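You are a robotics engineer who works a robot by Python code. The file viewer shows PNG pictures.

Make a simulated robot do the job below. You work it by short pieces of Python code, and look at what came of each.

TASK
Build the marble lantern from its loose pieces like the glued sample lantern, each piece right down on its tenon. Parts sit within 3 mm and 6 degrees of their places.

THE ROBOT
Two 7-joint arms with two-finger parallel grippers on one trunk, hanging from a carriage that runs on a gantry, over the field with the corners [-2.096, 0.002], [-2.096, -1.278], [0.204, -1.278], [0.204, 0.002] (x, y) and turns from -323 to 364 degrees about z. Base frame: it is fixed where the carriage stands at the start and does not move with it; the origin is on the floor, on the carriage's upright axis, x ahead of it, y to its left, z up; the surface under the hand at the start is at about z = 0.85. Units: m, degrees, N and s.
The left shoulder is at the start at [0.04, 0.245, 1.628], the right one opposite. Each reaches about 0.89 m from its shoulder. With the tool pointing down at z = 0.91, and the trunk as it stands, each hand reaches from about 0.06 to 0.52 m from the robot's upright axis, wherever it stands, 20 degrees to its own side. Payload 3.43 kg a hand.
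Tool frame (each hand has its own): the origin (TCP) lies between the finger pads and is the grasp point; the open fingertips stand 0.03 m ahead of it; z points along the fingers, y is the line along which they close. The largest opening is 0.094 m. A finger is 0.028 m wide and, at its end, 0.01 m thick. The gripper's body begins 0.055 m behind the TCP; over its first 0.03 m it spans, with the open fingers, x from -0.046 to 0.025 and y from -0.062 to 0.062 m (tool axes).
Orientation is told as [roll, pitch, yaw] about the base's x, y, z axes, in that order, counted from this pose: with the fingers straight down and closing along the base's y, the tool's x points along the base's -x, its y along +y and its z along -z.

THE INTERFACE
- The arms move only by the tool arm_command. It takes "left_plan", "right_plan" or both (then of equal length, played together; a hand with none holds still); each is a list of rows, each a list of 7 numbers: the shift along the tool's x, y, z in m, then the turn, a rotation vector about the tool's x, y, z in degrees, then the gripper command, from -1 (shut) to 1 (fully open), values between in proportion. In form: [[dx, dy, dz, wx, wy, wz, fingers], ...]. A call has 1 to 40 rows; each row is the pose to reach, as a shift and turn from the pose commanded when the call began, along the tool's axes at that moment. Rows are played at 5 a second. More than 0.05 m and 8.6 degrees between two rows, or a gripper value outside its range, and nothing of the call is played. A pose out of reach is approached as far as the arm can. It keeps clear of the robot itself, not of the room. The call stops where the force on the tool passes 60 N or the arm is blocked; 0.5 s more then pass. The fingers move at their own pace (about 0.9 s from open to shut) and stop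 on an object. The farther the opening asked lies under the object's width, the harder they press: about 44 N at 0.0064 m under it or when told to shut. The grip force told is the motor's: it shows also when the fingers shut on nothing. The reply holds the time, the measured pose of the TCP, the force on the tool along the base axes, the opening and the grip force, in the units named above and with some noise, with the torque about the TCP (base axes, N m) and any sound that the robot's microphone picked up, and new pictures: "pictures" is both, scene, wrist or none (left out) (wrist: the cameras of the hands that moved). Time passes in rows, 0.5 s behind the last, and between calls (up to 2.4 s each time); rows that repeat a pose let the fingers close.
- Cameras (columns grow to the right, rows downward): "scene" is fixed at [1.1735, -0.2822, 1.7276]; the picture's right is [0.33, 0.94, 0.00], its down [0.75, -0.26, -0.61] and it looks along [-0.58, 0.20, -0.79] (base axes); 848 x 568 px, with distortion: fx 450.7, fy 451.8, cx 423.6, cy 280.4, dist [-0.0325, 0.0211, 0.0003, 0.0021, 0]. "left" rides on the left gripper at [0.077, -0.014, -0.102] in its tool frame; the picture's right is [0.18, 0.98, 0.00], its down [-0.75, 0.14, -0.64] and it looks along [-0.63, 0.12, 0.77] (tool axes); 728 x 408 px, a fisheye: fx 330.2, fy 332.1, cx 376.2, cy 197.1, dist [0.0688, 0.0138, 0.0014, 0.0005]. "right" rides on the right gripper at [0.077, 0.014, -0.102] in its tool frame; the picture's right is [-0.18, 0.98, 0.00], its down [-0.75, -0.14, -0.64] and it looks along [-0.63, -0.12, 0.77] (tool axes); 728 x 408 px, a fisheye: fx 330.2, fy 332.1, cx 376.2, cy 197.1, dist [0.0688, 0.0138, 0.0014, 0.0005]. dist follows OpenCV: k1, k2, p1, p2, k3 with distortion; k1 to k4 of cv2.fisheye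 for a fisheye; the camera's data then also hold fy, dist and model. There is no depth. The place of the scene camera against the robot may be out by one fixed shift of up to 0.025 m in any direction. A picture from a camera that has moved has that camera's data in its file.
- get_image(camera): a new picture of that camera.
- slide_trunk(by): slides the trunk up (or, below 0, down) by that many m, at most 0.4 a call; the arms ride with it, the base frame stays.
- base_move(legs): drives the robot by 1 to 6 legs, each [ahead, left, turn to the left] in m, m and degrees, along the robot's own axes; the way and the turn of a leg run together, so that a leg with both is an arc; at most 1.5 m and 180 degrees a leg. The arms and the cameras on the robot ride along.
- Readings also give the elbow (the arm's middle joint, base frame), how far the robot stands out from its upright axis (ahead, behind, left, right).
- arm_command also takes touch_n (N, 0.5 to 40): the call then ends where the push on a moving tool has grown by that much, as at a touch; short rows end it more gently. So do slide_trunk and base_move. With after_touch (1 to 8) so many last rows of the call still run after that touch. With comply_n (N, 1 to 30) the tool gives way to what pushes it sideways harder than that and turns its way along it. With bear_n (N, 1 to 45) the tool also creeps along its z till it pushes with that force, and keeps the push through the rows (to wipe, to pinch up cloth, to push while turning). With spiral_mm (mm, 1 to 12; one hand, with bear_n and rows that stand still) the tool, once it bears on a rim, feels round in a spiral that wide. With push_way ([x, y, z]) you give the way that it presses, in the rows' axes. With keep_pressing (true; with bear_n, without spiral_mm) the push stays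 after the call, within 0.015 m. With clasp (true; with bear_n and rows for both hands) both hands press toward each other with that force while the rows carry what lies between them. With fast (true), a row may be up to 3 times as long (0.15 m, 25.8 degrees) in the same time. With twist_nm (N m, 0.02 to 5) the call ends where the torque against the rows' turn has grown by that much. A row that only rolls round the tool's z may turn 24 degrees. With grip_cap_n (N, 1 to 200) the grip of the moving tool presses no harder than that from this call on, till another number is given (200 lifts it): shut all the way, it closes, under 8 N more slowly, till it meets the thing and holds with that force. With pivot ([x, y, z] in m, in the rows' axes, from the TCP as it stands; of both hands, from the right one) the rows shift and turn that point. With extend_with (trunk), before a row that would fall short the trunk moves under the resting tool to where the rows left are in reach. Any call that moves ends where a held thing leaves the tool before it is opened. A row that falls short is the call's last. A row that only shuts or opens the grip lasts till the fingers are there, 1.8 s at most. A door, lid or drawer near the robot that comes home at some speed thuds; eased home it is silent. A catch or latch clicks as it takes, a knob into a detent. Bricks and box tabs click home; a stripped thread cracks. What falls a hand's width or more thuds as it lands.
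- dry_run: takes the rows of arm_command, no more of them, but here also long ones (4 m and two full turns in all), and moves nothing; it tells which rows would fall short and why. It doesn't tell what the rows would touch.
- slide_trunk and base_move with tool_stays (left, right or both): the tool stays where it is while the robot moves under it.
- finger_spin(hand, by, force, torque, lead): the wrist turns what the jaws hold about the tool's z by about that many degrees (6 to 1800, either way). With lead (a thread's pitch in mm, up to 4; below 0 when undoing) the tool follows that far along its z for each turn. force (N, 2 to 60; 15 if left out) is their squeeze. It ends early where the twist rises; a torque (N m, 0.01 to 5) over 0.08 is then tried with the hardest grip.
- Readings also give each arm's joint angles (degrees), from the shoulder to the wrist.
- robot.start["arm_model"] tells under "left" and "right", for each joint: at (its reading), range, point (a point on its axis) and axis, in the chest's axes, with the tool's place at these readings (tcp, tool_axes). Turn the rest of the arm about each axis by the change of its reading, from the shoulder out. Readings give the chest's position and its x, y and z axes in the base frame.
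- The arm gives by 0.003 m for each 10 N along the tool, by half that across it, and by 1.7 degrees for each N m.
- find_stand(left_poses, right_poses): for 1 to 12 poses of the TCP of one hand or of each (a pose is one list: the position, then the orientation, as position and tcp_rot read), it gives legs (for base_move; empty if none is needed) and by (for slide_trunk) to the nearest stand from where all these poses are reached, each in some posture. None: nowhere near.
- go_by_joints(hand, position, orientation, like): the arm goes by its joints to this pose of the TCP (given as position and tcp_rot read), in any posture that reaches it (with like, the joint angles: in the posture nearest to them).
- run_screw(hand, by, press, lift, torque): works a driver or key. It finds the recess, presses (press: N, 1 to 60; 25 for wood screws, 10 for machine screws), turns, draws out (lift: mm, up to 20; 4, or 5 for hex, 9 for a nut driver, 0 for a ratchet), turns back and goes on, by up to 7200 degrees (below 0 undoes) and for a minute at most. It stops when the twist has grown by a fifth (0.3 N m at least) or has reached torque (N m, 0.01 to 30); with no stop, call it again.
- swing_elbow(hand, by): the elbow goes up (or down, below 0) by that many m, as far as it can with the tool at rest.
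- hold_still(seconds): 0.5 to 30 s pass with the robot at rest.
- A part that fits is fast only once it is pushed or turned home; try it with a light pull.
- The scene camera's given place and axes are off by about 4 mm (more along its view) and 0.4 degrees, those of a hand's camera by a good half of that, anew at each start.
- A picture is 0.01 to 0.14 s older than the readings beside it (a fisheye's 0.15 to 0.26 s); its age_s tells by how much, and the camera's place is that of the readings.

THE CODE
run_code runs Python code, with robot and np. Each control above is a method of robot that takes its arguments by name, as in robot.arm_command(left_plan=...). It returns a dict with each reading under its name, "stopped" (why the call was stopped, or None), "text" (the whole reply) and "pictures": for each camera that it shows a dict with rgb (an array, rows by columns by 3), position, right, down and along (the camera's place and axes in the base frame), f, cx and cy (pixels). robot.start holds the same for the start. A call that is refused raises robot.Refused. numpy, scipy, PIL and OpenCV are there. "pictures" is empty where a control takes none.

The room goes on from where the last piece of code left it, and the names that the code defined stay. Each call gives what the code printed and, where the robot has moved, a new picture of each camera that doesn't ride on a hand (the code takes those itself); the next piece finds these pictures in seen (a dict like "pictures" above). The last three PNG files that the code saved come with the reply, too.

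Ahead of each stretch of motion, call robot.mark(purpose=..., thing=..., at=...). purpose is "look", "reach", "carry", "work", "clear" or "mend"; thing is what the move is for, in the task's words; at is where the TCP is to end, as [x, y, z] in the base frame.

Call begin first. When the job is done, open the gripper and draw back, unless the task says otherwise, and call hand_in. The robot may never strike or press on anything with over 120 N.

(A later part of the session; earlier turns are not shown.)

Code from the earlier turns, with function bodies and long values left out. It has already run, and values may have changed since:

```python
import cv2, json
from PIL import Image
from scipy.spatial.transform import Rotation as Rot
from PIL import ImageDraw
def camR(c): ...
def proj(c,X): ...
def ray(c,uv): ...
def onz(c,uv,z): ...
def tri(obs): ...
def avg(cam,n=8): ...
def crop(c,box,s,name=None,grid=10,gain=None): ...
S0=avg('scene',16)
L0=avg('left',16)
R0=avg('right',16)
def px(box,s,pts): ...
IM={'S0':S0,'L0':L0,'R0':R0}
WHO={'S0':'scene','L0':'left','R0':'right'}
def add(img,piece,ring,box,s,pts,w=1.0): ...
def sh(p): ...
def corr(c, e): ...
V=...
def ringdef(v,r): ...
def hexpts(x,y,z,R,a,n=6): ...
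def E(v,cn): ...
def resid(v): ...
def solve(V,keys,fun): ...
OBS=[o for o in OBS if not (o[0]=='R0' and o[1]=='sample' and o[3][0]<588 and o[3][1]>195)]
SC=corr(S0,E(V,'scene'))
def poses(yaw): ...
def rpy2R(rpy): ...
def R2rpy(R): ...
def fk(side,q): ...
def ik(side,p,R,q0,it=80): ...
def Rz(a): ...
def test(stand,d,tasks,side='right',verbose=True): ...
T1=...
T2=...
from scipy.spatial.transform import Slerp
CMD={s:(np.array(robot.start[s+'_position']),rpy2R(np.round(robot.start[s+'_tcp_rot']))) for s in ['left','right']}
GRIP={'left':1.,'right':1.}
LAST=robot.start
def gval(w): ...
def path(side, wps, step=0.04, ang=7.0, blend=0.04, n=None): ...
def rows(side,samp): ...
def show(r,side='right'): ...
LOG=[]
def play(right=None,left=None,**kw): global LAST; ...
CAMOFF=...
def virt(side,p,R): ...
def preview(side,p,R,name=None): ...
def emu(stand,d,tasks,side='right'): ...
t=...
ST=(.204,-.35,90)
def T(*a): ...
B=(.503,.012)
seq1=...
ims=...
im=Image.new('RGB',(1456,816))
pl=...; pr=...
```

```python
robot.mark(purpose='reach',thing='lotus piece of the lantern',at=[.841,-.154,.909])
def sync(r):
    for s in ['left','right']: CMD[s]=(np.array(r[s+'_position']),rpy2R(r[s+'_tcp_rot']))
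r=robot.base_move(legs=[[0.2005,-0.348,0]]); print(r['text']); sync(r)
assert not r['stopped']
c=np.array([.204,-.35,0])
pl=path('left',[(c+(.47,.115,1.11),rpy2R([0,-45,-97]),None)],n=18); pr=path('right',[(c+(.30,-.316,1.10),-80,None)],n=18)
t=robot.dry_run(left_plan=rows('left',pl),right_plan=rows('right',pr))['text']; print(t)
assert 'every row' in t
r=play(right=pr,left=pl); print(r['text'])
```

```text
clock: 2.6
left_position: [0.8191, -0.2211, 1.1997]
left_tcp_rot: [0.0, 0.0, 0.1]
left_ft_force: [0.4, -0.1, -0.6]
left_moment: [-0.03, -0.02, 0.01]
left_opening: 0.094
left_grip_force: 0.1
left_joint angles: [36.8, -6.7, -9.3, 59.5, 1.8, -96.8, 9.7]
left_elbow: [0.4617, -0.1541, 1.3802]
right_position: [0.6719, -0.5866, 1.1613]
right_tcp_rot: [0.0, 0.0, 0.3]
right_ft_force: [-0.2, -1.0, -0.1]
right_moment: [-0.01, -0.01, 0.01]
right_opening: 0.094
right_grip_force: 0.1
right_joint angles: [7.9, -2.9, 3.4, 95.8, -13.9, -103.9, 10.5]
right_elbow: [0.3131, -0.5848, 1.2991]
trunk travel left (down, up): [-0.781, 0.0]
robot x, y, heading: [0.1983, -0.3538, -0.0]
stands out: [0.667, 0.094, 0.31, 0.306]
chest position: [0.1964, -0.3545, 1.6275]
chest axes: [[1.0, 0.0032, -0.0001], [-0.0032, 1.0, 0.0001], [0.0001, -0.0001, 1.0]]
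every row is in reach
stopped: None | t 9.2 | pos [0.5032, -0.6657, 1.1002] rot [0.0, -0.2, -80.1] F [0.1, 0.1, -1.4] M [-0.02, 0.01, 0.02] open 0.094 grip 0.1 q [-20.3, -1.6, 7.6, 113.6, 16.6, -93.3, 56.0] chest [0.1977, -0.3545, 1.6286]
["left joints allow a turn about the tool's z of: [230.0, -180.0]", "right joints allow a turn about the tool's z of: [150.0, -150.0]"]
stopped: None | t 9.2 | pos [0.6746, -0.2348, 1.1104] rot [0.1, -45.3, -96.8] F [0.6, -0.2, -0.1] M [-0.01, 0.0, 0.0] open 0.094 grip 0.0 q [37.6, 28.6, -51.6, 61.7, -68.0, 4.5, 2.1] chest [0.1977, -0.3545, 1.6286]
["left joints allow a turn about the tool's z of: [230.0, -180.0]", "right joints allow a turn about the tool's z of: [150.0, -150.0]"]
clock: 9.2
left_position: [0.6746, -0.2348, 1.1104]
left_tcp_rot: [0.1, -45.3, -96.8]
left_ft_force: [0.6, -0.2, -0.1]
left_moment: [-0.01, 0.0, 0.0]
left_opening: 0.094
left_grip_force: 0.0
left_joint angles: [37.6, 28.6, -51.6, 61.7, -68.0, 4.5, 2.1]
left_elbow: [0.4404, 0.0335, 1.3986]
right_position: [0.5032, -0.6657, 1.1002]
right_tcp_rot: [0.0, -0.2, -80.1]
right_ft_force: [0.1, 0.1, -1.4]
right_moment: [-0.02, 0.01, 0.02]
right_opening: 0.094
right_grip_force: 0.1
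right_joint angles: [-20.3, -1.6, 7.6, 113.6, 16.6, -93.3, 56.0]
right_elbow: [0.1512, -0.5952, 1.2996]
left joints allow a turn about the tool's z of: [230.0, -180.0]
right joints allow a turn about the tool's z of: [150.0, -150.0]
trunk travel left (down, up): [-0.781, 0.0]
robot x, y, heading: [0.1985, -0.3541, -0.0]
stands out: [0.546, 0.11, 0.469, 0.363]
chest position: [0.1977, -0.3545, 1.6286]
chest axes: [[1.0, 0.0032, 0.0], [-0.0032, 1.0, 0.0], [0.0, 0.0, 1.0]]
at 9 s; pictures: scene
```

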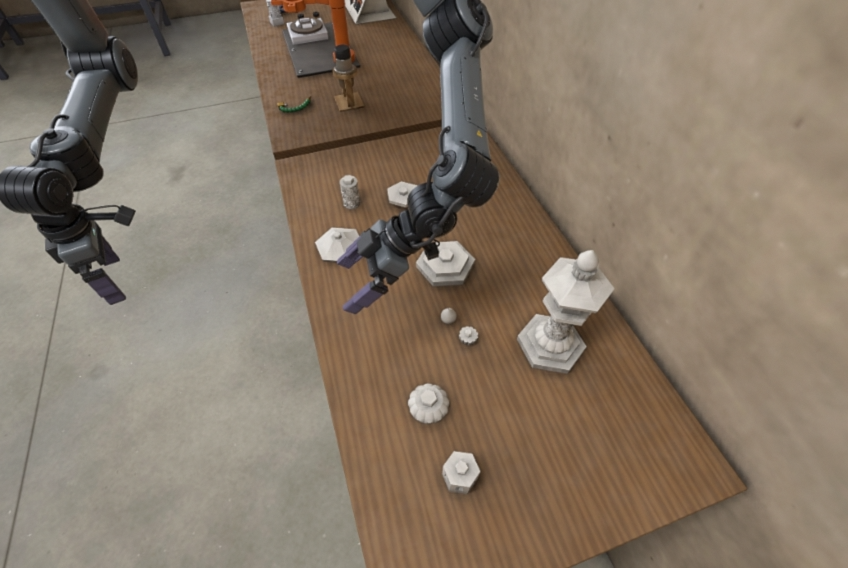

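```python
S1=avg('scene',12); L1=avg('left',8)
for z in [1.0,1.05,1.1,1.15,1.2]: print(z,proj(SC,[(-.28,-.054,z)]), onz(SC,[(342,48)],z))
r=robot.base_move(legs=[[0,0,90]]); print(r['text']); sync(r); LAST=r
L2=avg('left',10); R2=avg('right',10)
print({k:R2[k] for k in ['position','right','down','along']})
crop(L2,(0,0,728,408),2,'l.png',grid=50); crop(R2,(0,0,728,408),2,'r.png',grid=50); crop(S1,(325,165,375,220),14,'s.png',grid=5)
```

```text
1.0 [[344.0742229   66.54227258]] [[-0.41004745 -0.03212744  1.        ]]
1.05 [[342.02351185  51.2560606 ]] [[-0.30187634 -0.04922615  1.05      ]]
1.1 [[339.86166545  35.12626523]] [[-0.19370523 -0.06632485  1.1       ]]
1.15 [[337.578009    18.07651347]] [[-0.08553413 -0.08342355  1.15      ]]
1.2 [[3.35160003e+02 1.87593267e-02]] [[ 0.02263698 -0.10052226  1.2       ]]
clock: 13.3
left_position: [0.0677, 0.1205, 1.1103]
left_tcp_rot: [0.1, -45.2, -5.8]
left_ft_force: [0.4, -0.4, -0.1]
left_moment: [0.0, -0.01, -0.01]
left_opening: 0.094
left_grip_force: 0.1
left_joint angles: [37.6, 28.6, -51.6, 61.7, -68.0, 4.5, 2.1]
left_elbow: [-0.1929, -0.1208, 1.3955]
right_position: [0.5022, -0.0436, 1.0998]
right_tcp_rot: [0.0, -0.2, 11.1]
right_ft_force: [0.5, -0.3, 0.5]
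right_moment: [0.01, -0.01, -0.01]
right_opening: 0.094
right_grip_force: 0.1
right_joint angles: [-20.3, -1.5, 7.5, 113.5, 16.6, -93.4, 56.0]
right_elbow: [0.4414, -0.3983, 1.3016]
trunk travel left (down, up): [-0.783, -0.002]
robot x, y, heading: [0.195, -0.356, 91.3]
stands out: [0.546, 0.11, 0.469, 0.362]
chest position: [0.1976, -0.3545, 1.6286]
chest axes: [[-0.0219, 0.9998, 0.0], [-0.9998, -0.0219, 0.0001], [0.0001, 0.0, 1.0]]
{'position': array([ 0.4235, -0.0443,  1.2028]), 'right': array([-8.8e-03,  1.0e+00,  3.0e-04]), 'down': array([0.7633, 0.0066, 0.646 ]), 'along': array([ 0.646 ,  0.0059, -0.7634])}
at 13 s; pictures: scene, l.png, r.png, s.png
```

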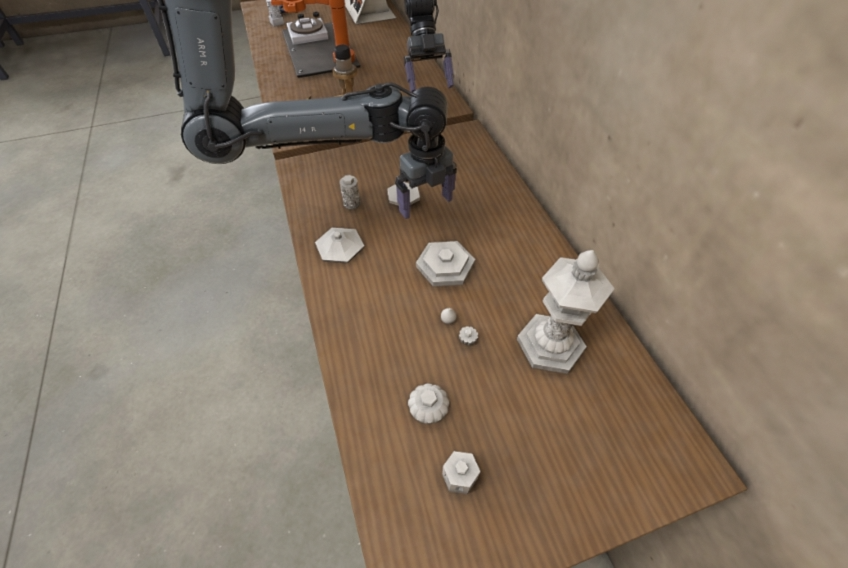

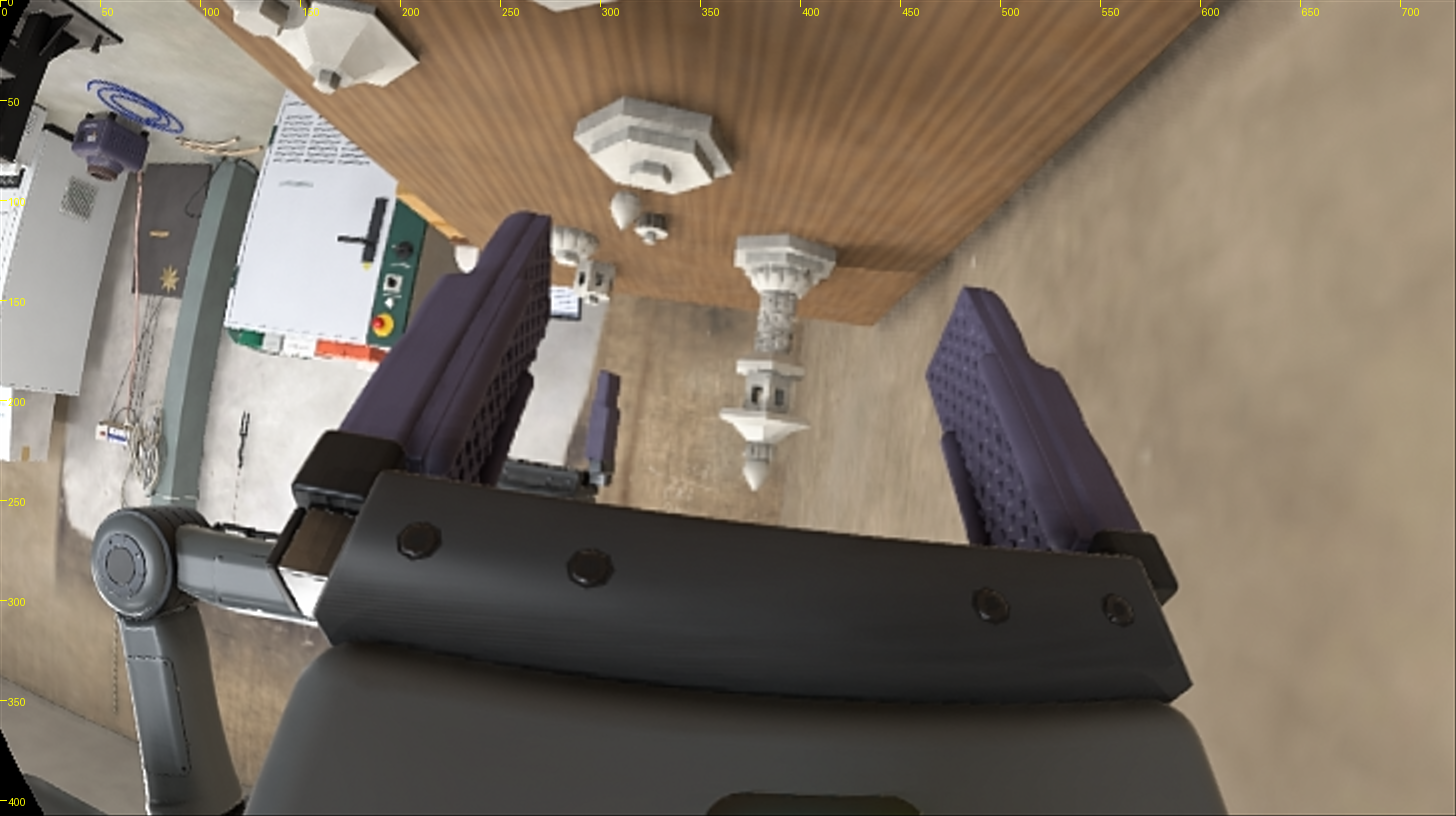

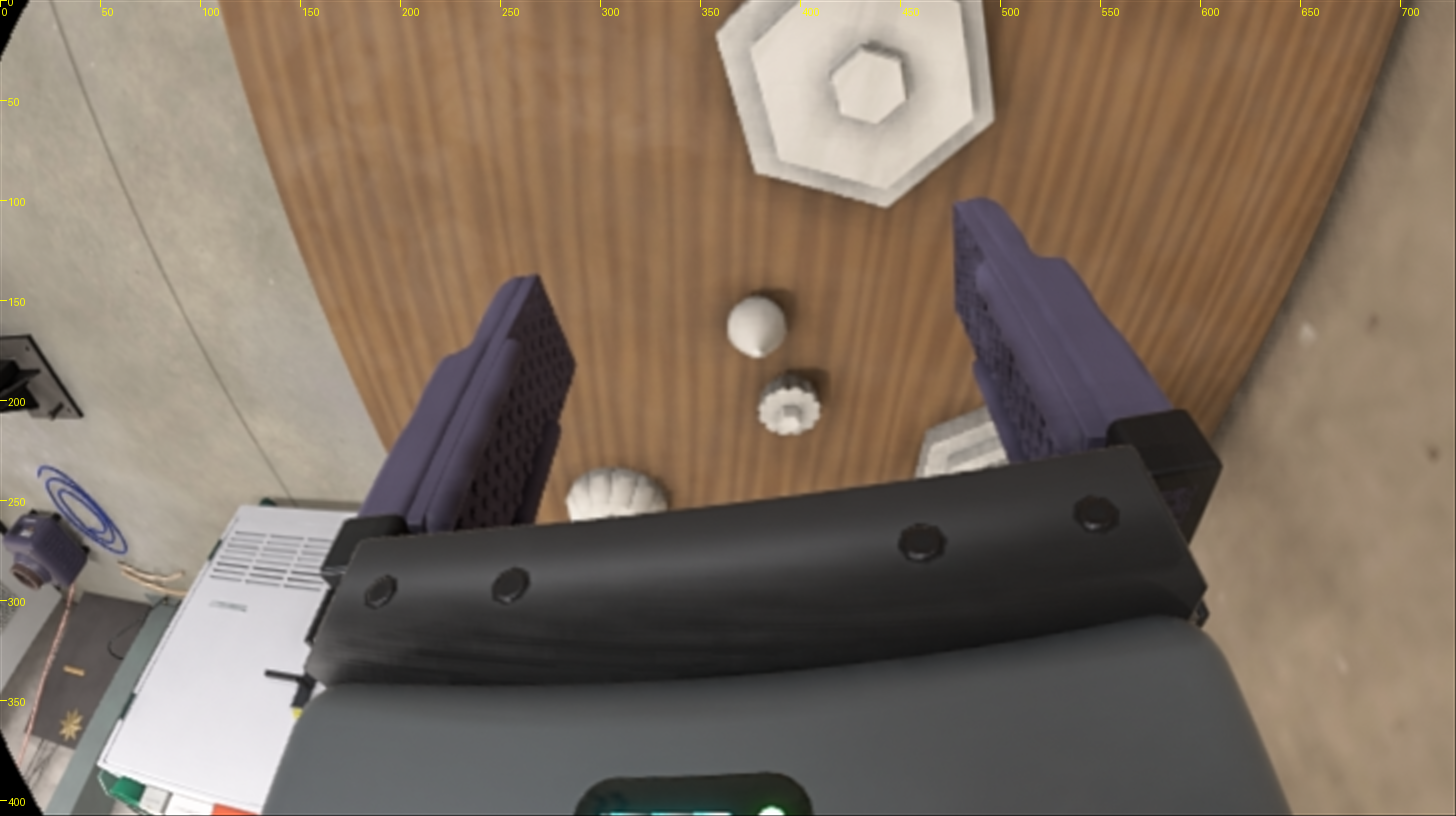

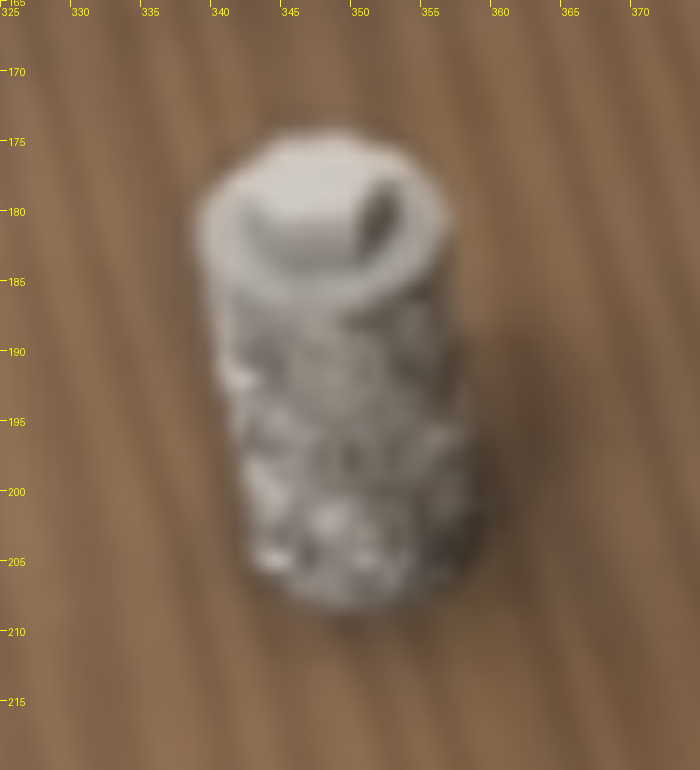

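```python
from scipy.ndimage import map_coordinates, gaussian_filter, binary_dilation
# piece models: list of solids (n sides, R bottom, z bottom, R top, z top), values are names in V or numbers
V.update(Rlb=.039,hlb=.03,Rlf=.025,Rpo=.0225,hpo=.078,Rpt=.014,hpt=.088,Rplu=.03,Rplt=.0135,hplt=.04,hpl=.03,Rrm=.045,hrm=.017,Rru=.017,hru=.039,Rrt=.009,hrt=.049,Rco=.019,Rcb=.014,hco=.02,Rct=.007,hct=.03,Rbt0=.0192,Rlt0=.0159)
MOD={'base':lambda v:[(6,v['Rb1'],0,v['Rb1'],v['hb1']),(6,v['Rb2'],v['hb1'],v['Rb2'],v['hb2']),(6,v['Rbt0'],v['hb2'],v['Rbt'],v['hbt'])],
 'lotus':lambda v:[(24,v['Rlb'],0,v['Rlb'],.012),(24,v['Rlb'],.012,v['Rlf'],v['hlb']),(6,v['Rlt0'],v['hlb'],v['Rlt'],v['hlt'])],
 'post':lambda v:[(36,v['Rpo'],0,v['Rpo'],v['hpo']),(6,v['Rpt'],v['hpo'],v['Rpt'],v['hpt'])],
 'plat':lambda v:[(6,v['Rplu'],0,v['Rpl'],v['hpl']-v['tpl']),(6,v['Rpl'],v['hpl']-v['tpl'],v['Rpl'],v['hpl']),(6,v['Rplt'],v['hpl'],v['Rplt'],v['hplt'])],
 'fire':lambda v:[(6,v['Rfb'],0,v['Rfb'],v['hfb']),(6,v['Rft'],v['hfb'],v['Rft'],v['hft'])],
 'roof':lambda v:[(6,v['Rrf'],0,v['Rrf'],v['trf']),(6,v['Rrf'],v['trf'],v['Rrm'],v['hrm']),(6,v['Rrm'],v['hrm'],v['Rru'],v['hru']),(6,v['Rrt'],v['hru'],v['Rrt'],v['hrt'])],
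 'collar':lambda v:[(24,v['Rcb'],0,v['Rco'],v['hco']),(6,v['Rct'],v['hco'],v['Rct'],v['hct'])]}
# which rings are real sharp edges: (solid index, 0 bottom / 1 top)
RINGS={'base':[(0,0),(0,1),(1,1),(2,1)],'lotus':[(2,1)],'post':[(0,1),(1,1)],'plat':[(1,0),(1,1),(2,1)],'fire':[(0,0),(0,1),(1,1)],'roof':[(0,0),(0,1),(3,1)],'collar':[(1,1)]}
INST={}  # name -> kind ; pose in V: name_x,_y,_a,(_z over the table),(_tx,_ty tilt)
def pose(v,n):
    R=Rot.from_rotvec([v.get(n+'_tx',0),v.get(n+'_ty',0),0]).as_matrix()@Rz(v[n+'_a'])
    return np.array([v[n+'_x'],v[n+'_y'],v['zt']+v.get(n+'_z',0)]),R
def specpts(v,n,spec):
    S=np.array(MOD[INST[n]](v),float); s=S[spec[:,0].astype(int)]; k=spec[:,2]; t=spec[:,3]; h=spec[:,1]
    R=s[:,1]*(1-h)+s[:,3]*h; z=s[:,2]*(1-h)+s[:,4]*h; a0=k*2*np.pi/s[:,0]; a1=(k+1)*2*np.pi/s[:,0]
    X=np.stack([R*((1-t)*np.cos(a0)+t*np.cos(a1)),R*((1-t)*np.sin(a0)+t*np.sin(a1)),z],1)
    p,Rm=pose(v,n); return X@Rm.T+p
def occluded(v,names,o,X,grow=0.):
    occ=np.zeros(len(X),bool)
    for n in names:
        p,Rm=pose(v,n); ol=(o-p)@Rm; D=(X-p)@Rm-ol; Ln=np.linalg.norm(D,axis=1)
        for (m,r0,z0,r1,z1) in MOD[INST[n]](v):
            a=(np.arange(m)+.5)*2*np.pi/m; c=np.cos(np.pi/m); sl=(r1-r0)*c/(z1-z0)
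            N=np.vstack([np.stack([np.cos(a),np.sin(a),np.full(m,-sl)],1),[0,0,1],[0,0,-1]]); d=np.r_[np.full(m,r0*c-sl*z0),z1,-z0]-1e-4+grow
            den=D@N.T; num=d-N@ol
            with np.errstate(all='ignore'): t=num/den
            tin=np.where(den<0,t,-9).max(1); tout=np.where(den>0,t,9).min(1)
            occ|=(tin<tout)&(tin<1)&(tout>0)
    return occ
def gmask(c):
    a=np.float32(c['rgb']); m=((a[...,2]>a[...,1]*1.12)&(a[...,2]>a[...,0]*1.02)&(a.mean(2)<150))
    m=cv2.morphologyEx(np.uint8(m),cv2.MORPH_OPEN,np.ones((3,3)))>0
    if c['model']=='fisheye':
        M=np.zeros(m.shape,np.uint8)
        poly=[(150,408),(160,265),(178,266),(380,248),(552,220),(555,202),(595,202),(615,235),(660,408)] if c['who']=='right' else [(110,408),(143,245),(162,212),(203,218),(200,234),(380,259),(546,272),(548,262),(582,263),(620,408)]
        cv2.fillPoly(M,[np.int32(poly)],1); m|=M>0
    return binary_dilation(m,iterations=4)
SCENE={}; EDG={}
def reg(name,c,who,vis,fit=None):
    c['who']=who; IM[name]=c; WHO[name]=who; c['mask']=gmask(c); SCENE[name]=(list(vis),list(vis if fit is None else fit))
    c['g']=gaussian_filter(np.float32(c['rgb'])@np.array([.2,.3,.5],np.float32),.5)
    for i in range(6): V.setdefault(f'{name}_d{i}',0.)
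def cam(v,name): return corr(IM[name],E(v,WHO[name])+np.array([v.get(f'{name}_d{i}',0.) for i in range(6)]))
def samples(v,name,n,rings=None):
    c=cam(v,name); S=MOD[INST[n]](v); sp=[]
    dist=np.linalg.norm(pose(v,n)[0]-c['position']); mmpx=dist/c['f']
    for si,h in (rings or RINGS[INST[n]]):
        m=S[si][0]; R=S[si][3 if h else 1]; Lp=2*R*np.sin(np.pi/m)/mmpx
        ts=[.5] if m>6 else (np.linspace(2.5/Lp,1-2.5/Lp,int(np.clip(Lp/3,2,12))) if Lp>7 else [.5])
        sp+=[(si,h,k,t) for k in range(m) for t in ts]
    sp=np.array(sp,float); X=specpts(v,n,sp); ok=~occluded(v,SCENE[name][0],c['position'],X)
    uv=proj(c,X); s2=sp.copy(); s2[:,3]+=.01; tg=proj(c,specpts(v,n,s2))-uv; tg/=np.linalg.norm(tg,axis=1)[:,None]; nr=np.stack([tg[:,1],-tg[:,0]],1)
    H,W=c['g'].shape; ok&=(uv[:,0]>4)&(uv[:,0]<W-5)&(uv[:,1]>4)&(uv[:,1]<H-5)&((X-c['position'])@c['along']>0)
    ok[ok]&=~c['mask'][np.int32(uv[ok,1]),np.int32(uv[ok,0])]
    return sp[ok],uv[ok],nr[ok],tg[ok]
def edges(v,name,rad=2.5,gmin=3.,only=None):
    c=IM[name]
    for n in (only or SCENE[name][1]):
        sp,uv,nr,tg=samples(v,name,n)
        if not len(sp): EDG.pop((name,n),None); continue
        o=np.arange(-rad-.5,rad+.51,.1); pr=0
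        for w in (-1,0,1):
            q=uv[:,None]+nr[:,None]*o[None,:,None]+w*tg[:,None]; pr=pr+map_coordinates(c['g'],[q[...,1],q[...,0]],order=3,mode='nearest')/3
        g=np.abs(pr[:,10:]-pr[:,:-10]); oo=o[5:-5]
        pk=(g[:,1:-1]>=g[:,:-2])&(g[:,1:-1]>=g[:,2:]); sc=np.where(pk,np.sqrt(g[:,1:-1])*np.exp(-.5*(oo[1:-1]/(.6*rad))**2),0); i=sc.argmax(1)+1
        gm=g[np.arange(len(g)),i]; ok=(sc.max(1)>0)&(gm>gmin)
        EDG[(name,n)]=(sp[ok],(uv+nr*oo[i][:,None])[ok],nr[ok],np.clip(gm[ok]/15,.3,1))
def eres(v,names=None):
    out=[];C={}
    for (name,n),(sp,uv,nr,w) in EDG.items():
        if names and name not in names or not len(sp): continue
        if name not in C: C[name]=cam(v,name)
        out.append(((proj(C[name],specpts(v,n,sp))-uv)*nr).sum(1)*w/(.5 if WHO[name]=='scene' else .4))
    return np.concatenate(out)
def draw(name,box,s,fn=None,v=None,allr=False,gain=None):
    v=v or V; im=crop(IM[name],box,s,grid=20,gain=gain); d=ImageDraw.Draw(im); c=cam(v,name)
    for n in SCENE[name][0]:
        S=MOD[INST[n]](v)
        sp=np.array([(si,h,k,t) for si in range(len(S)) for h in (0,1) if allr or (si,h) in RINGS[INST[n]] for k in range(S[si][0]) for t in (np.linspace(0,1,9) if S[si][0]==6 else [0,.5])],float)
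        X=specpts(v,n,sp); q=(proj(c,X[~occluded(v,SCENE[name][0],c['position'],X)])-box[:2])*s
        for x,y in q: d.ellipse([x-1.2,y-1.2,x+1.2,y+1.2],fill=(255,0,0))
        if (name,n) in EDG:
            for x,y in (EDG[(name,n)][1]-box[:2])*s: d.ellipse([x-1.2,y-1.2,x+1.2,y+1.2],fill=(0,90,255))
    if fn: im.save(fn)
    return im
def tile(ims,fn,cols=2):
    W=max(i.width for i in ims);H=max(i.height for i in ims); rws=(len(ims)+cols-1)//cols
    im=Image.new('RGB',(W*min(cols,len(ims)),H*rws))
    for k,m in enumerate(ims): im.paste(m,(W*(k%cols),H*(k//cols)))
    im.save(fn)
for k in ['base','lotus','post','plat','fire','roof','collar']: INST[k]=k
V.update(post_x=.2155,post_y=-.168,post_a=10.,collar_x=.72,collar_y=-.016,collar_a=0.)
print(onz(SC,[(347.8,181)],.8485+.078),onz(SC,[(350.7,203)],.8485))
reg('S1',S0,'scene',['base','lotus','plat','fire','roof'],['base','lotus','plat','fire','roof'])
reg('R0',R0,'right',['base']); reg('R2',R2,'right',['base','collar'],['base']); reg('L2',L2,'left',['base','roof'],['base']); reg('L0',L0,'left',['lotus','collar'],['lotus'])
for n in SCENE: edges(V,n)
tile([draw('R2',(350,0,510,115),6),draw('L2',(275,35,380,130),7),draw('R2',(350,140,430,225),8),draw('L2',(105,0,215,55),8)],'s.png')
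crop(L1,(0,0,728,408),2,'l.png',grid=50)
```

```text
[[ 0.19852064 -0.16136532  0.9265    ]] [[ 0.20091956 -0.16357221  0.8485    ]]
at 13 s; pictures: s.png, l.png
```

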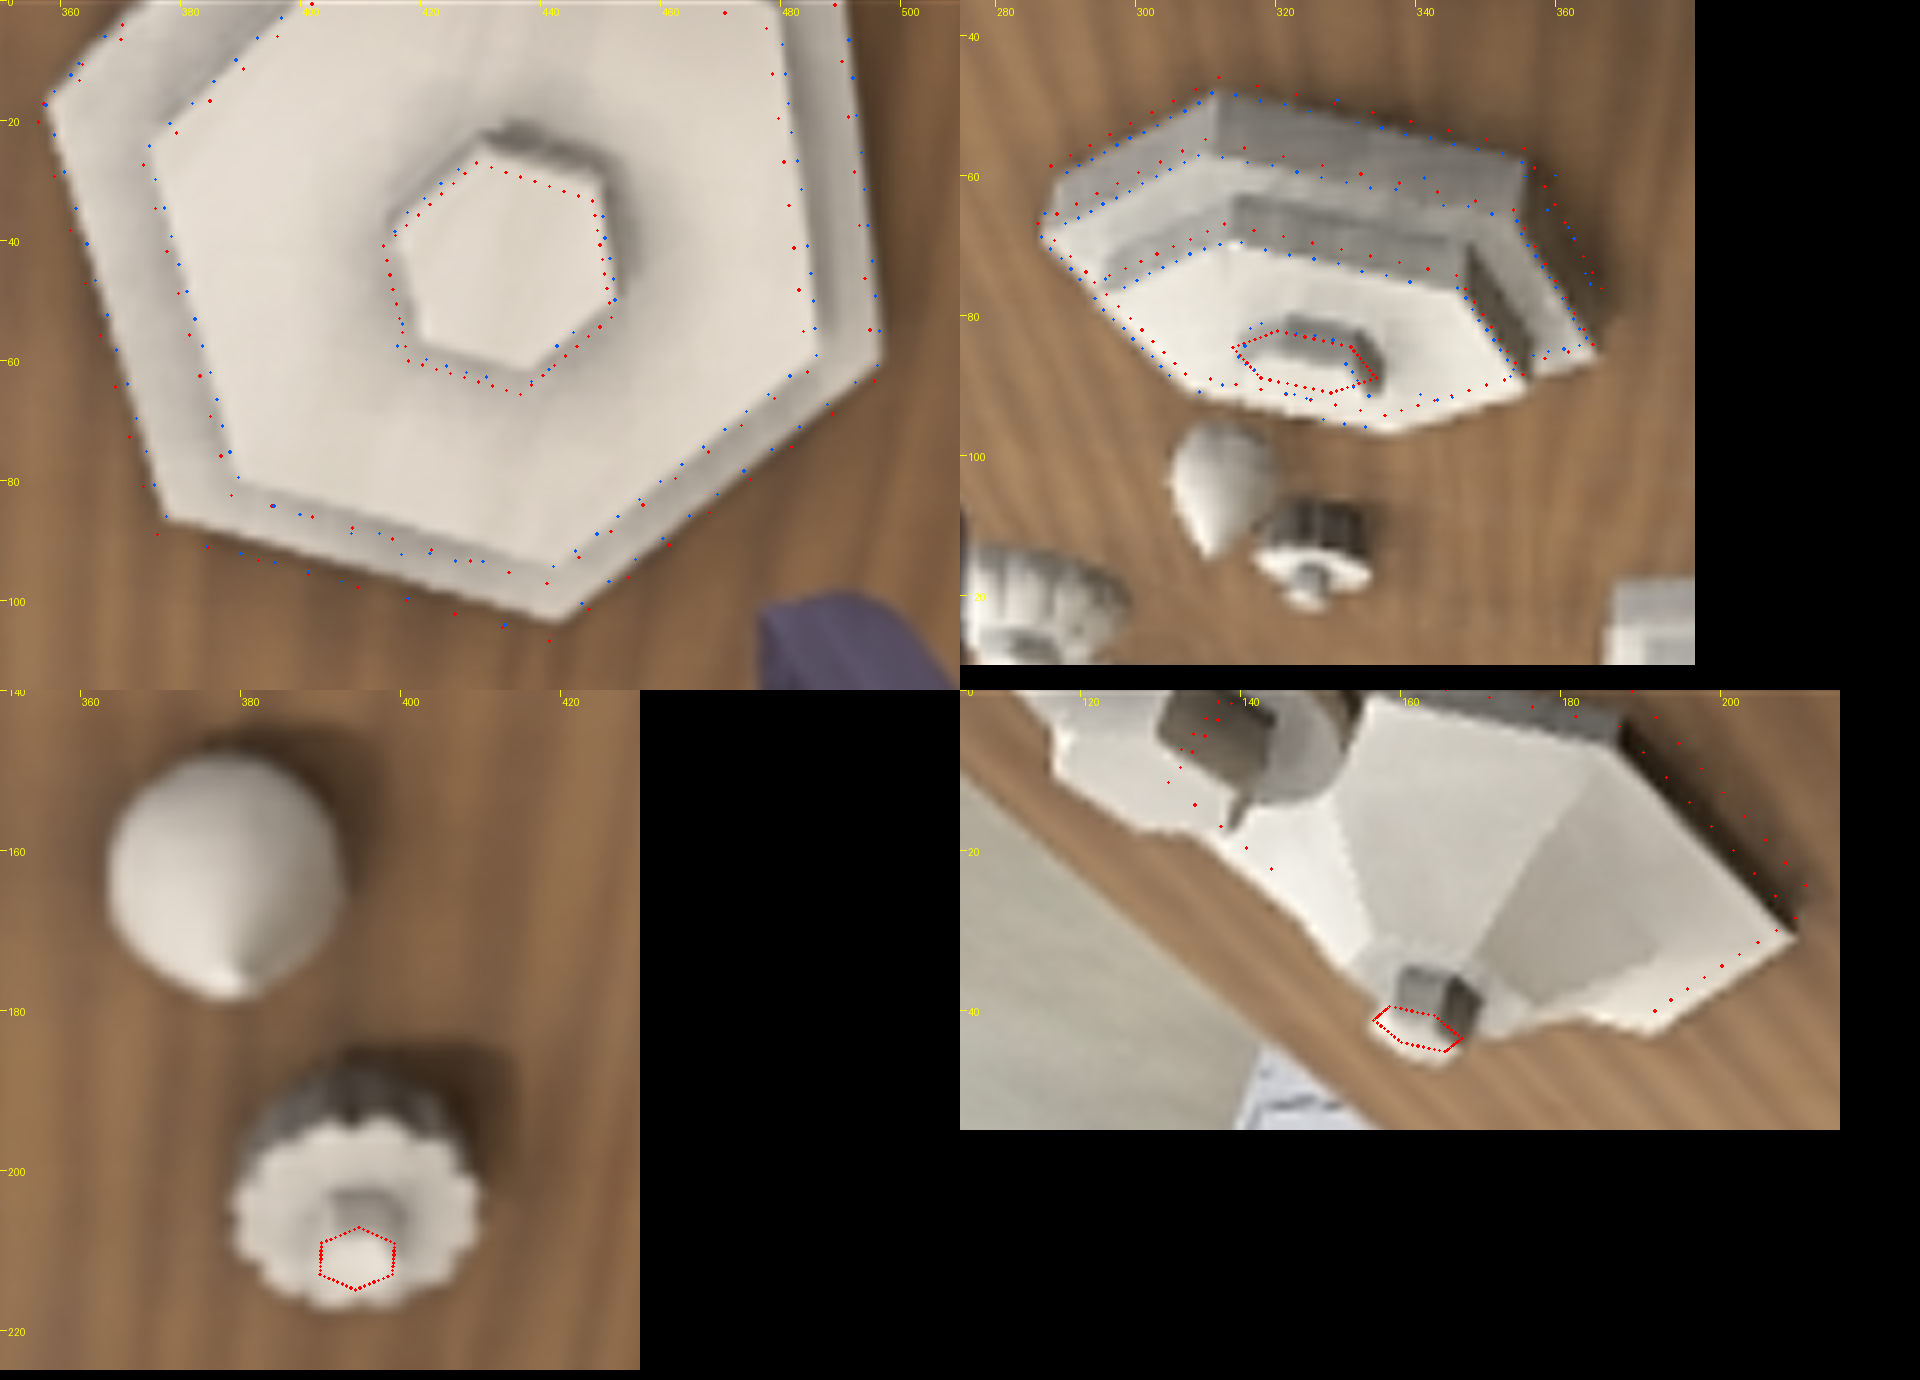

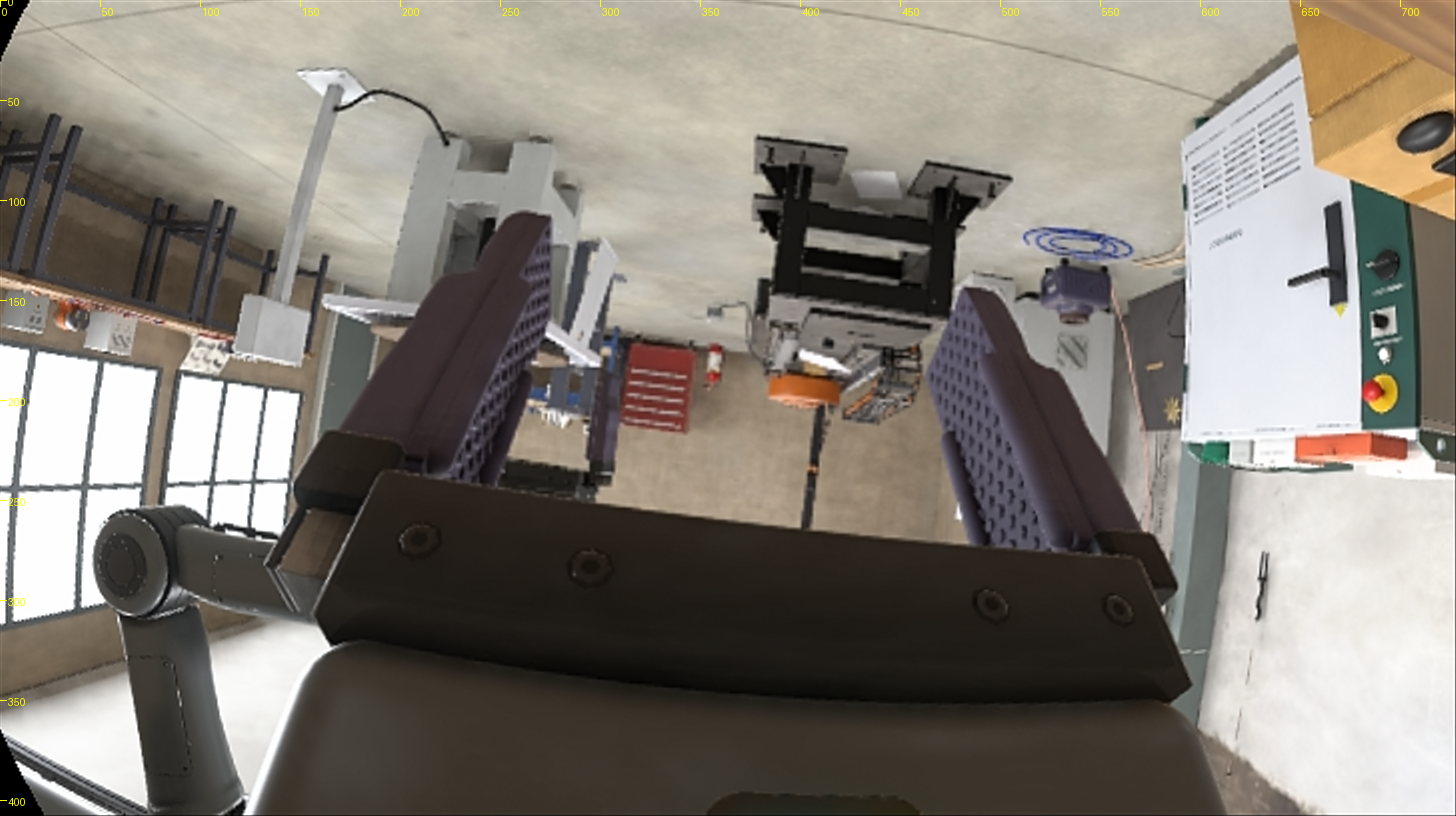

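```python
PRI={}
def prior(k,m,s): PRI[k]=(m,s)
for cn in ['scene','left','right']:
    for i in range(6): prior(f'{cn}_e{i}',0,(0.012 if cn=='scene' else .002) if i<3 else np.radians(.4 if cn=='scene' else .25))
prior('zt',.85,.005)
for k in ['Rlb','hlb','Rlf','Rpo','hpo','Rpt','hpt','Rplu','Rplt','hplt','hpl','Rrm','hrm','Rru','hru','Rrt','hrt','Rco','Rcb','hco','Rct','hct','hfb','hft','hlt']: prior(k,V[k],.003)
DS=[.0004,np.radians(.05)]
LINK=[]  # extra constraints: functions of v
def total(v,keys,names=None,pts=True):
    out=[eres(v,names)*.6]
    if pts:
        C={k:cam(v,k) for k in ['S0','L0','R0']}
        for img,p,r,uv,w in OBS:
            if p!='sample' and not (p=='lotus'): continue
            R,h=ringdef(v,r); q=proj(C[img],hexpts(v[p+'_x'],v[p+'_y'],v['zt']+h,R,v[p+'_a']))-uv
            out.append(q[np.argmin((q**2).sum(1))]*w/0.5)
    pr=[]
    for k in keys:
        if k in PRI: pr.append((v[k]-PRI[k][0])/PRI[k][1])
        elif k[-3:-1]=='_d': pr.append(v[k]/DS[int(k[-1])//3])
    out.append(pr); out+=[np.atleast_1d(f(v)) for f in LINK]
    return np.concatenate(out)
def PK(*ns,ex=''): return [n+'_'+s for n in ns for s in ['x','y','a']+ex.split()]
def CK(*ns): return [f'{n}_e{i}' for n in ns for i in range(6)]
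def DK(*ns): return [f'{n}_d{i}' for n in ns for i in range(6)]
def fit(keys,names=None,pts=False,rads=(2.5,1.5),redo=None,pr=True):
    for rad in rads:
        for n in (redo if redo is not None else names or SCENE): edges(V,n,rad)
        r,sd=solve(V,keys,lambda v:total(v,keys,names,pts))
    if pr: print({k:(round(float(V[k])*(1 if k.endswith('_a') else 1000),2),round(float(sd[k])*(1 if k.endswith('_a') else 1000),2)) for k in keys if k[-3:-1]!='_d'})
    print('rms px',{n:round(float(np.sqrt((eres(V,[n])**2).mean())*.4),2) for n in (names or SCENE) if any(k[0]==n and len(EDG[k][0]) for k in EDG)})
    return sd
V.update(post_x=.2005,post_y=-.163)
for a,b in [('hlb','hlt'),('hpo','hpt'),('hpl','hplt'),('hfb','hft'),('hru','hrt'),('hco','hct')]:
    LINK.append(lambda v,a=a,b=b:((v[b]-v[a])-(v['hbt']-v['hb2']))/.001)
SCENE['L2']=(['base','roof','post'],['base','roof']); SCENE['S1']=(['base','lotus','plat','fire','roof'],['base','lotus','plat','fire','roof'])
GK=['zt','Rb1','hb1','Rb2','hb2','Rbt','hbt','Rpl','zplb','tpl','Rrf','zrfb','trf','ztip','hpl','hplt','Rplt','Rfb','hfb','Rft','hft','Rlt','hlt','hlb','Rrt','hrt','hru']
sd=fit(GK+PK('sample','base','lotus','plat','fire','roof')+CK('scene','left','right')+DK('R0','R2','L0','L2'),pts=True,rads=(4,2.5,1.5))
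print({n:np.round([V[k]*1000 for k in DK(n)],2) for n in ['R0','R2','L0','L2']})
tile([draw('R2',(350,0,510,115),6),draw('L2',(275,35,380,130),7),draw('S1',(305,165,485,295),5),draw('L2',(105,0,215,55),8)],'s.png')
```

```text
{'zt': (848.9, 1.21), 'Rb1': (75.49, 0.19), 'hb1': (16.13, 0.31), 'Rb2': (58.18, 0.16), 'hb2': (30.27, 0.3), 'Rbt': (18.62, 0.12), 'hbt': (40.62, 0.39), 'Rpl': (49.97, 0.27), 'zplb': (156.01, 0.65), 'tpl': (9.89, 0.52), 'Rrf': (65.38, 0.24), 'zrfb': (219.73, 0.64), 'trf': (7.68, 0.32), 'ztip': (317.36, 1.25), 'hpl': (30.03, 2.13), 'hplt': (40.51, 2.14), 'Rplt': (13.56, 1.91), 'Rfb': (33.3, 0.33), 'hfb': (48.99, 1.93), 'Rft': (11.37, 0.72), 'hft': (59.31, 1.96), 'Rlt': (16.52, 0.33), 'hlt': (38.14, 0.83), 'hlb': (28.0, 1.25), 'Rrt': (9.98, 0.76), 'hrt': (46.37, 0.63), 'hru': (36.3, 1.16), 'sample_x': (792.85, 1.42), 'sample_y': (150.67, 1.71), 'sample_a': (60.19, 0.19), 'base_x': (499.17, 1.15), 'base_y': (9.79, 1.51), 'base_a': (15.36, 0.19), 'lotus_x': (835.41, 1.58), 'lotus_y': (-155.98, 1.83), 'lotus_a': (56.82, 1.96), 'plat_x': (236.92, 2.74), 'plat_y': (-18.2, 1.83), 'plat_a': (49.9, 1.95), 'fire_x': (986.32, 1.9), 'fire_y': (-147.18, 2.02), 'fire_a': (63.63, 1.66), 'roof_x': (347.19, 1.3), 'roof_y': (-230.95, 1.67), 'roof_a': (6.01, 0.68), 'scene_e0': (-4.91, 3.21), 'scene_e1': (-3.93, 2.59), 'scene_e2': (-8.83, 3.24), 'scene_e3': (0.35, 2.22), 'scene_e4': (-4.99, 2.47), 'scene_e5': (2.21, 2.26), 'left_e0': (-1.07, 1.55), 'left_e1': (-2.03, 1.63), 'left_e2': (-1.8, 1.4), 'left_e3': (-2.23, 1.92), 'left_e4': (0.7, 1.83), 'left_e5': (-3.49, 1.93), 'right_e0': (-0.9, 1.53), 'right_e1': (-0.46, 1.45), 'right_e2': (-1.27, 1.31), 'right_e3': (-4.45, 1.94), 'right_e4': (0.57, 1.99), 'right_e5': (0.6, 2.06)}
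rms px {'S1': 0.34, 'R0': 0.2, 'R2': 0.23, 'L2': 0.26, 'L0': 0.58}
{'R0': array([ 0.11, -0.51, -0.34, -1.06, -0.38,  0.11]), 'R2': array([-0.14,  0.48,  0.28,  0.83,  0.41, -0.09]), 'L0': array([ 0.21,  0.14, -0.07,  0.4 , -1.05,  0.25]), 'L2': array([-0.26, -0.21,  0.01, -0.5 ,  1.1 , -0.38])}
at 13 s; pictures: s.png
```

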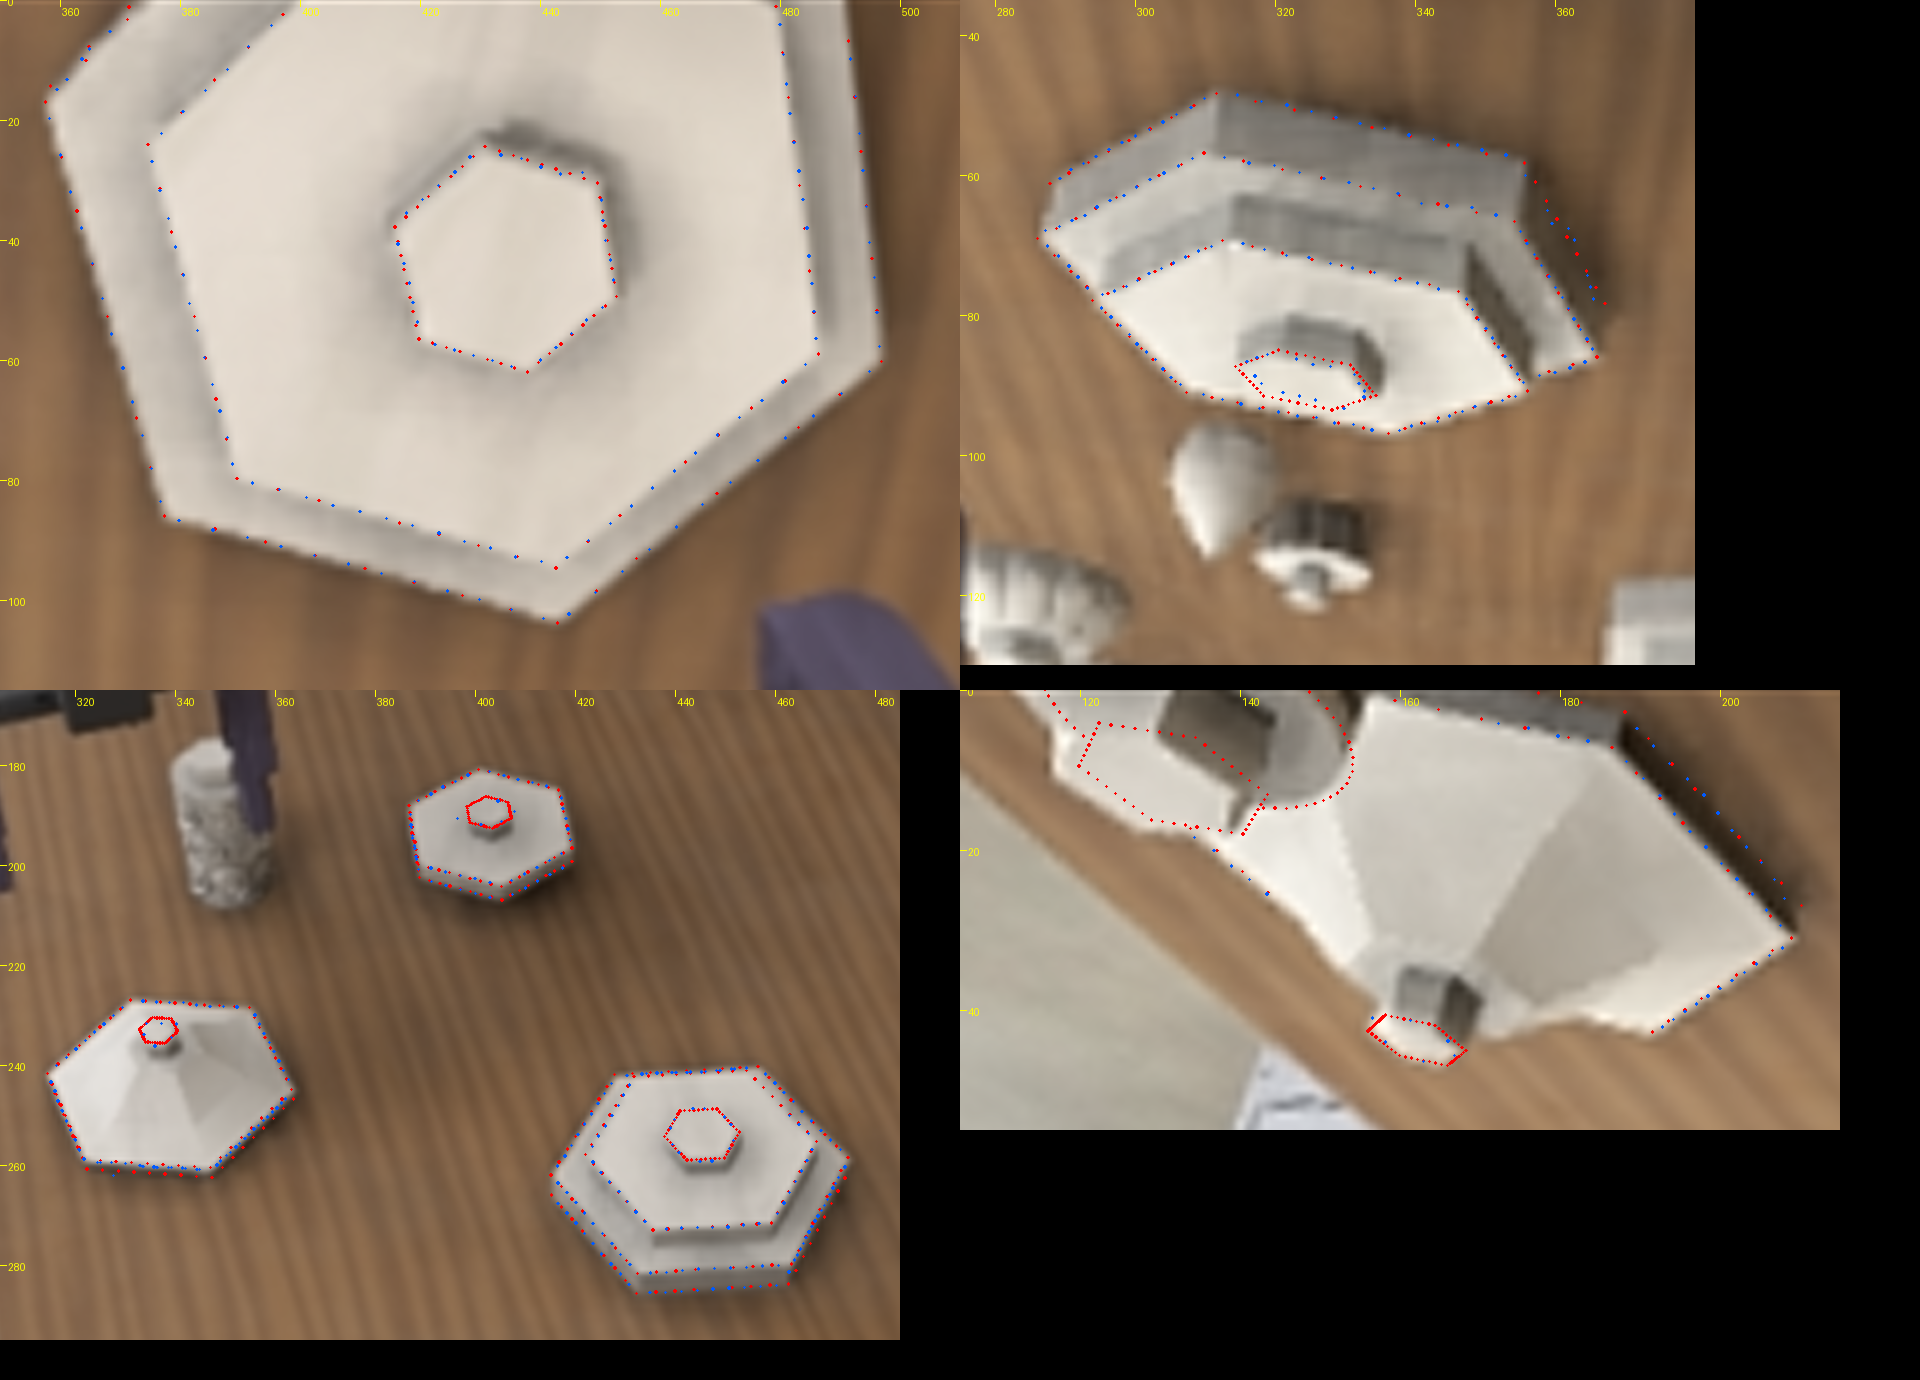

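```python
CMD['right']=(np.array([.5022,-.0440,1.1002]),rpy2R([0,-.2,11.1]))
r=play(right=path('right',[((.835,-.156,1.0),-3,gval(.05)),((.835,-.156,.945),-3,gval(.05))],blend=.08))
def look(name,vis,fit=None,who='right',n=6):
    c=avg(who,n); reg(name,c,who,vis,fit); return c
def tcp_of(c,side='right'):
    o,Rc=CAMOFF[side]; R=camR(c).T@Rc; u,_,vt=np.linalg.svd(R); R=u@vt
    return np.round(c['position']-R@o,4),np.round(R2rpy(R),2)
c=look('R3',['lotus','fire']); print(tcp_of(c),tcp_of(R2),tcp_of(R0))
draw('R3',(0,0,728,408),2.5,'r.png')
```

```text
stopped: None | t 16.8 | pos [0.838, -0.1565, 0.9466] rot [-0.2, 0.3, -2.8] F [-0.4, 1.1, 0.9] M [0.0, -0.02, 0.0] open 0.05 grip 0.1 q [5.3, 11.4, 70.2, 54.6, 3.4, -67.3, 20.2] chest [0.1976, -0.3545, 1.6286]
["right joints allow a turn about the tool's z of: [260.0, -360.0]"]
(array([ 0.8381, -0.1545,  0.9466]), array([-0.19,  0.3 , -2.74])) (array([ 0.5023, -0.0431,  1.1012]), array([-0.05, -0.28, 11.17])) (array([ 0.4749, -0.2349,  1.1625]), array([ 0.,  0., -0.]))
at 17 s; pictures: scene, r.png
```

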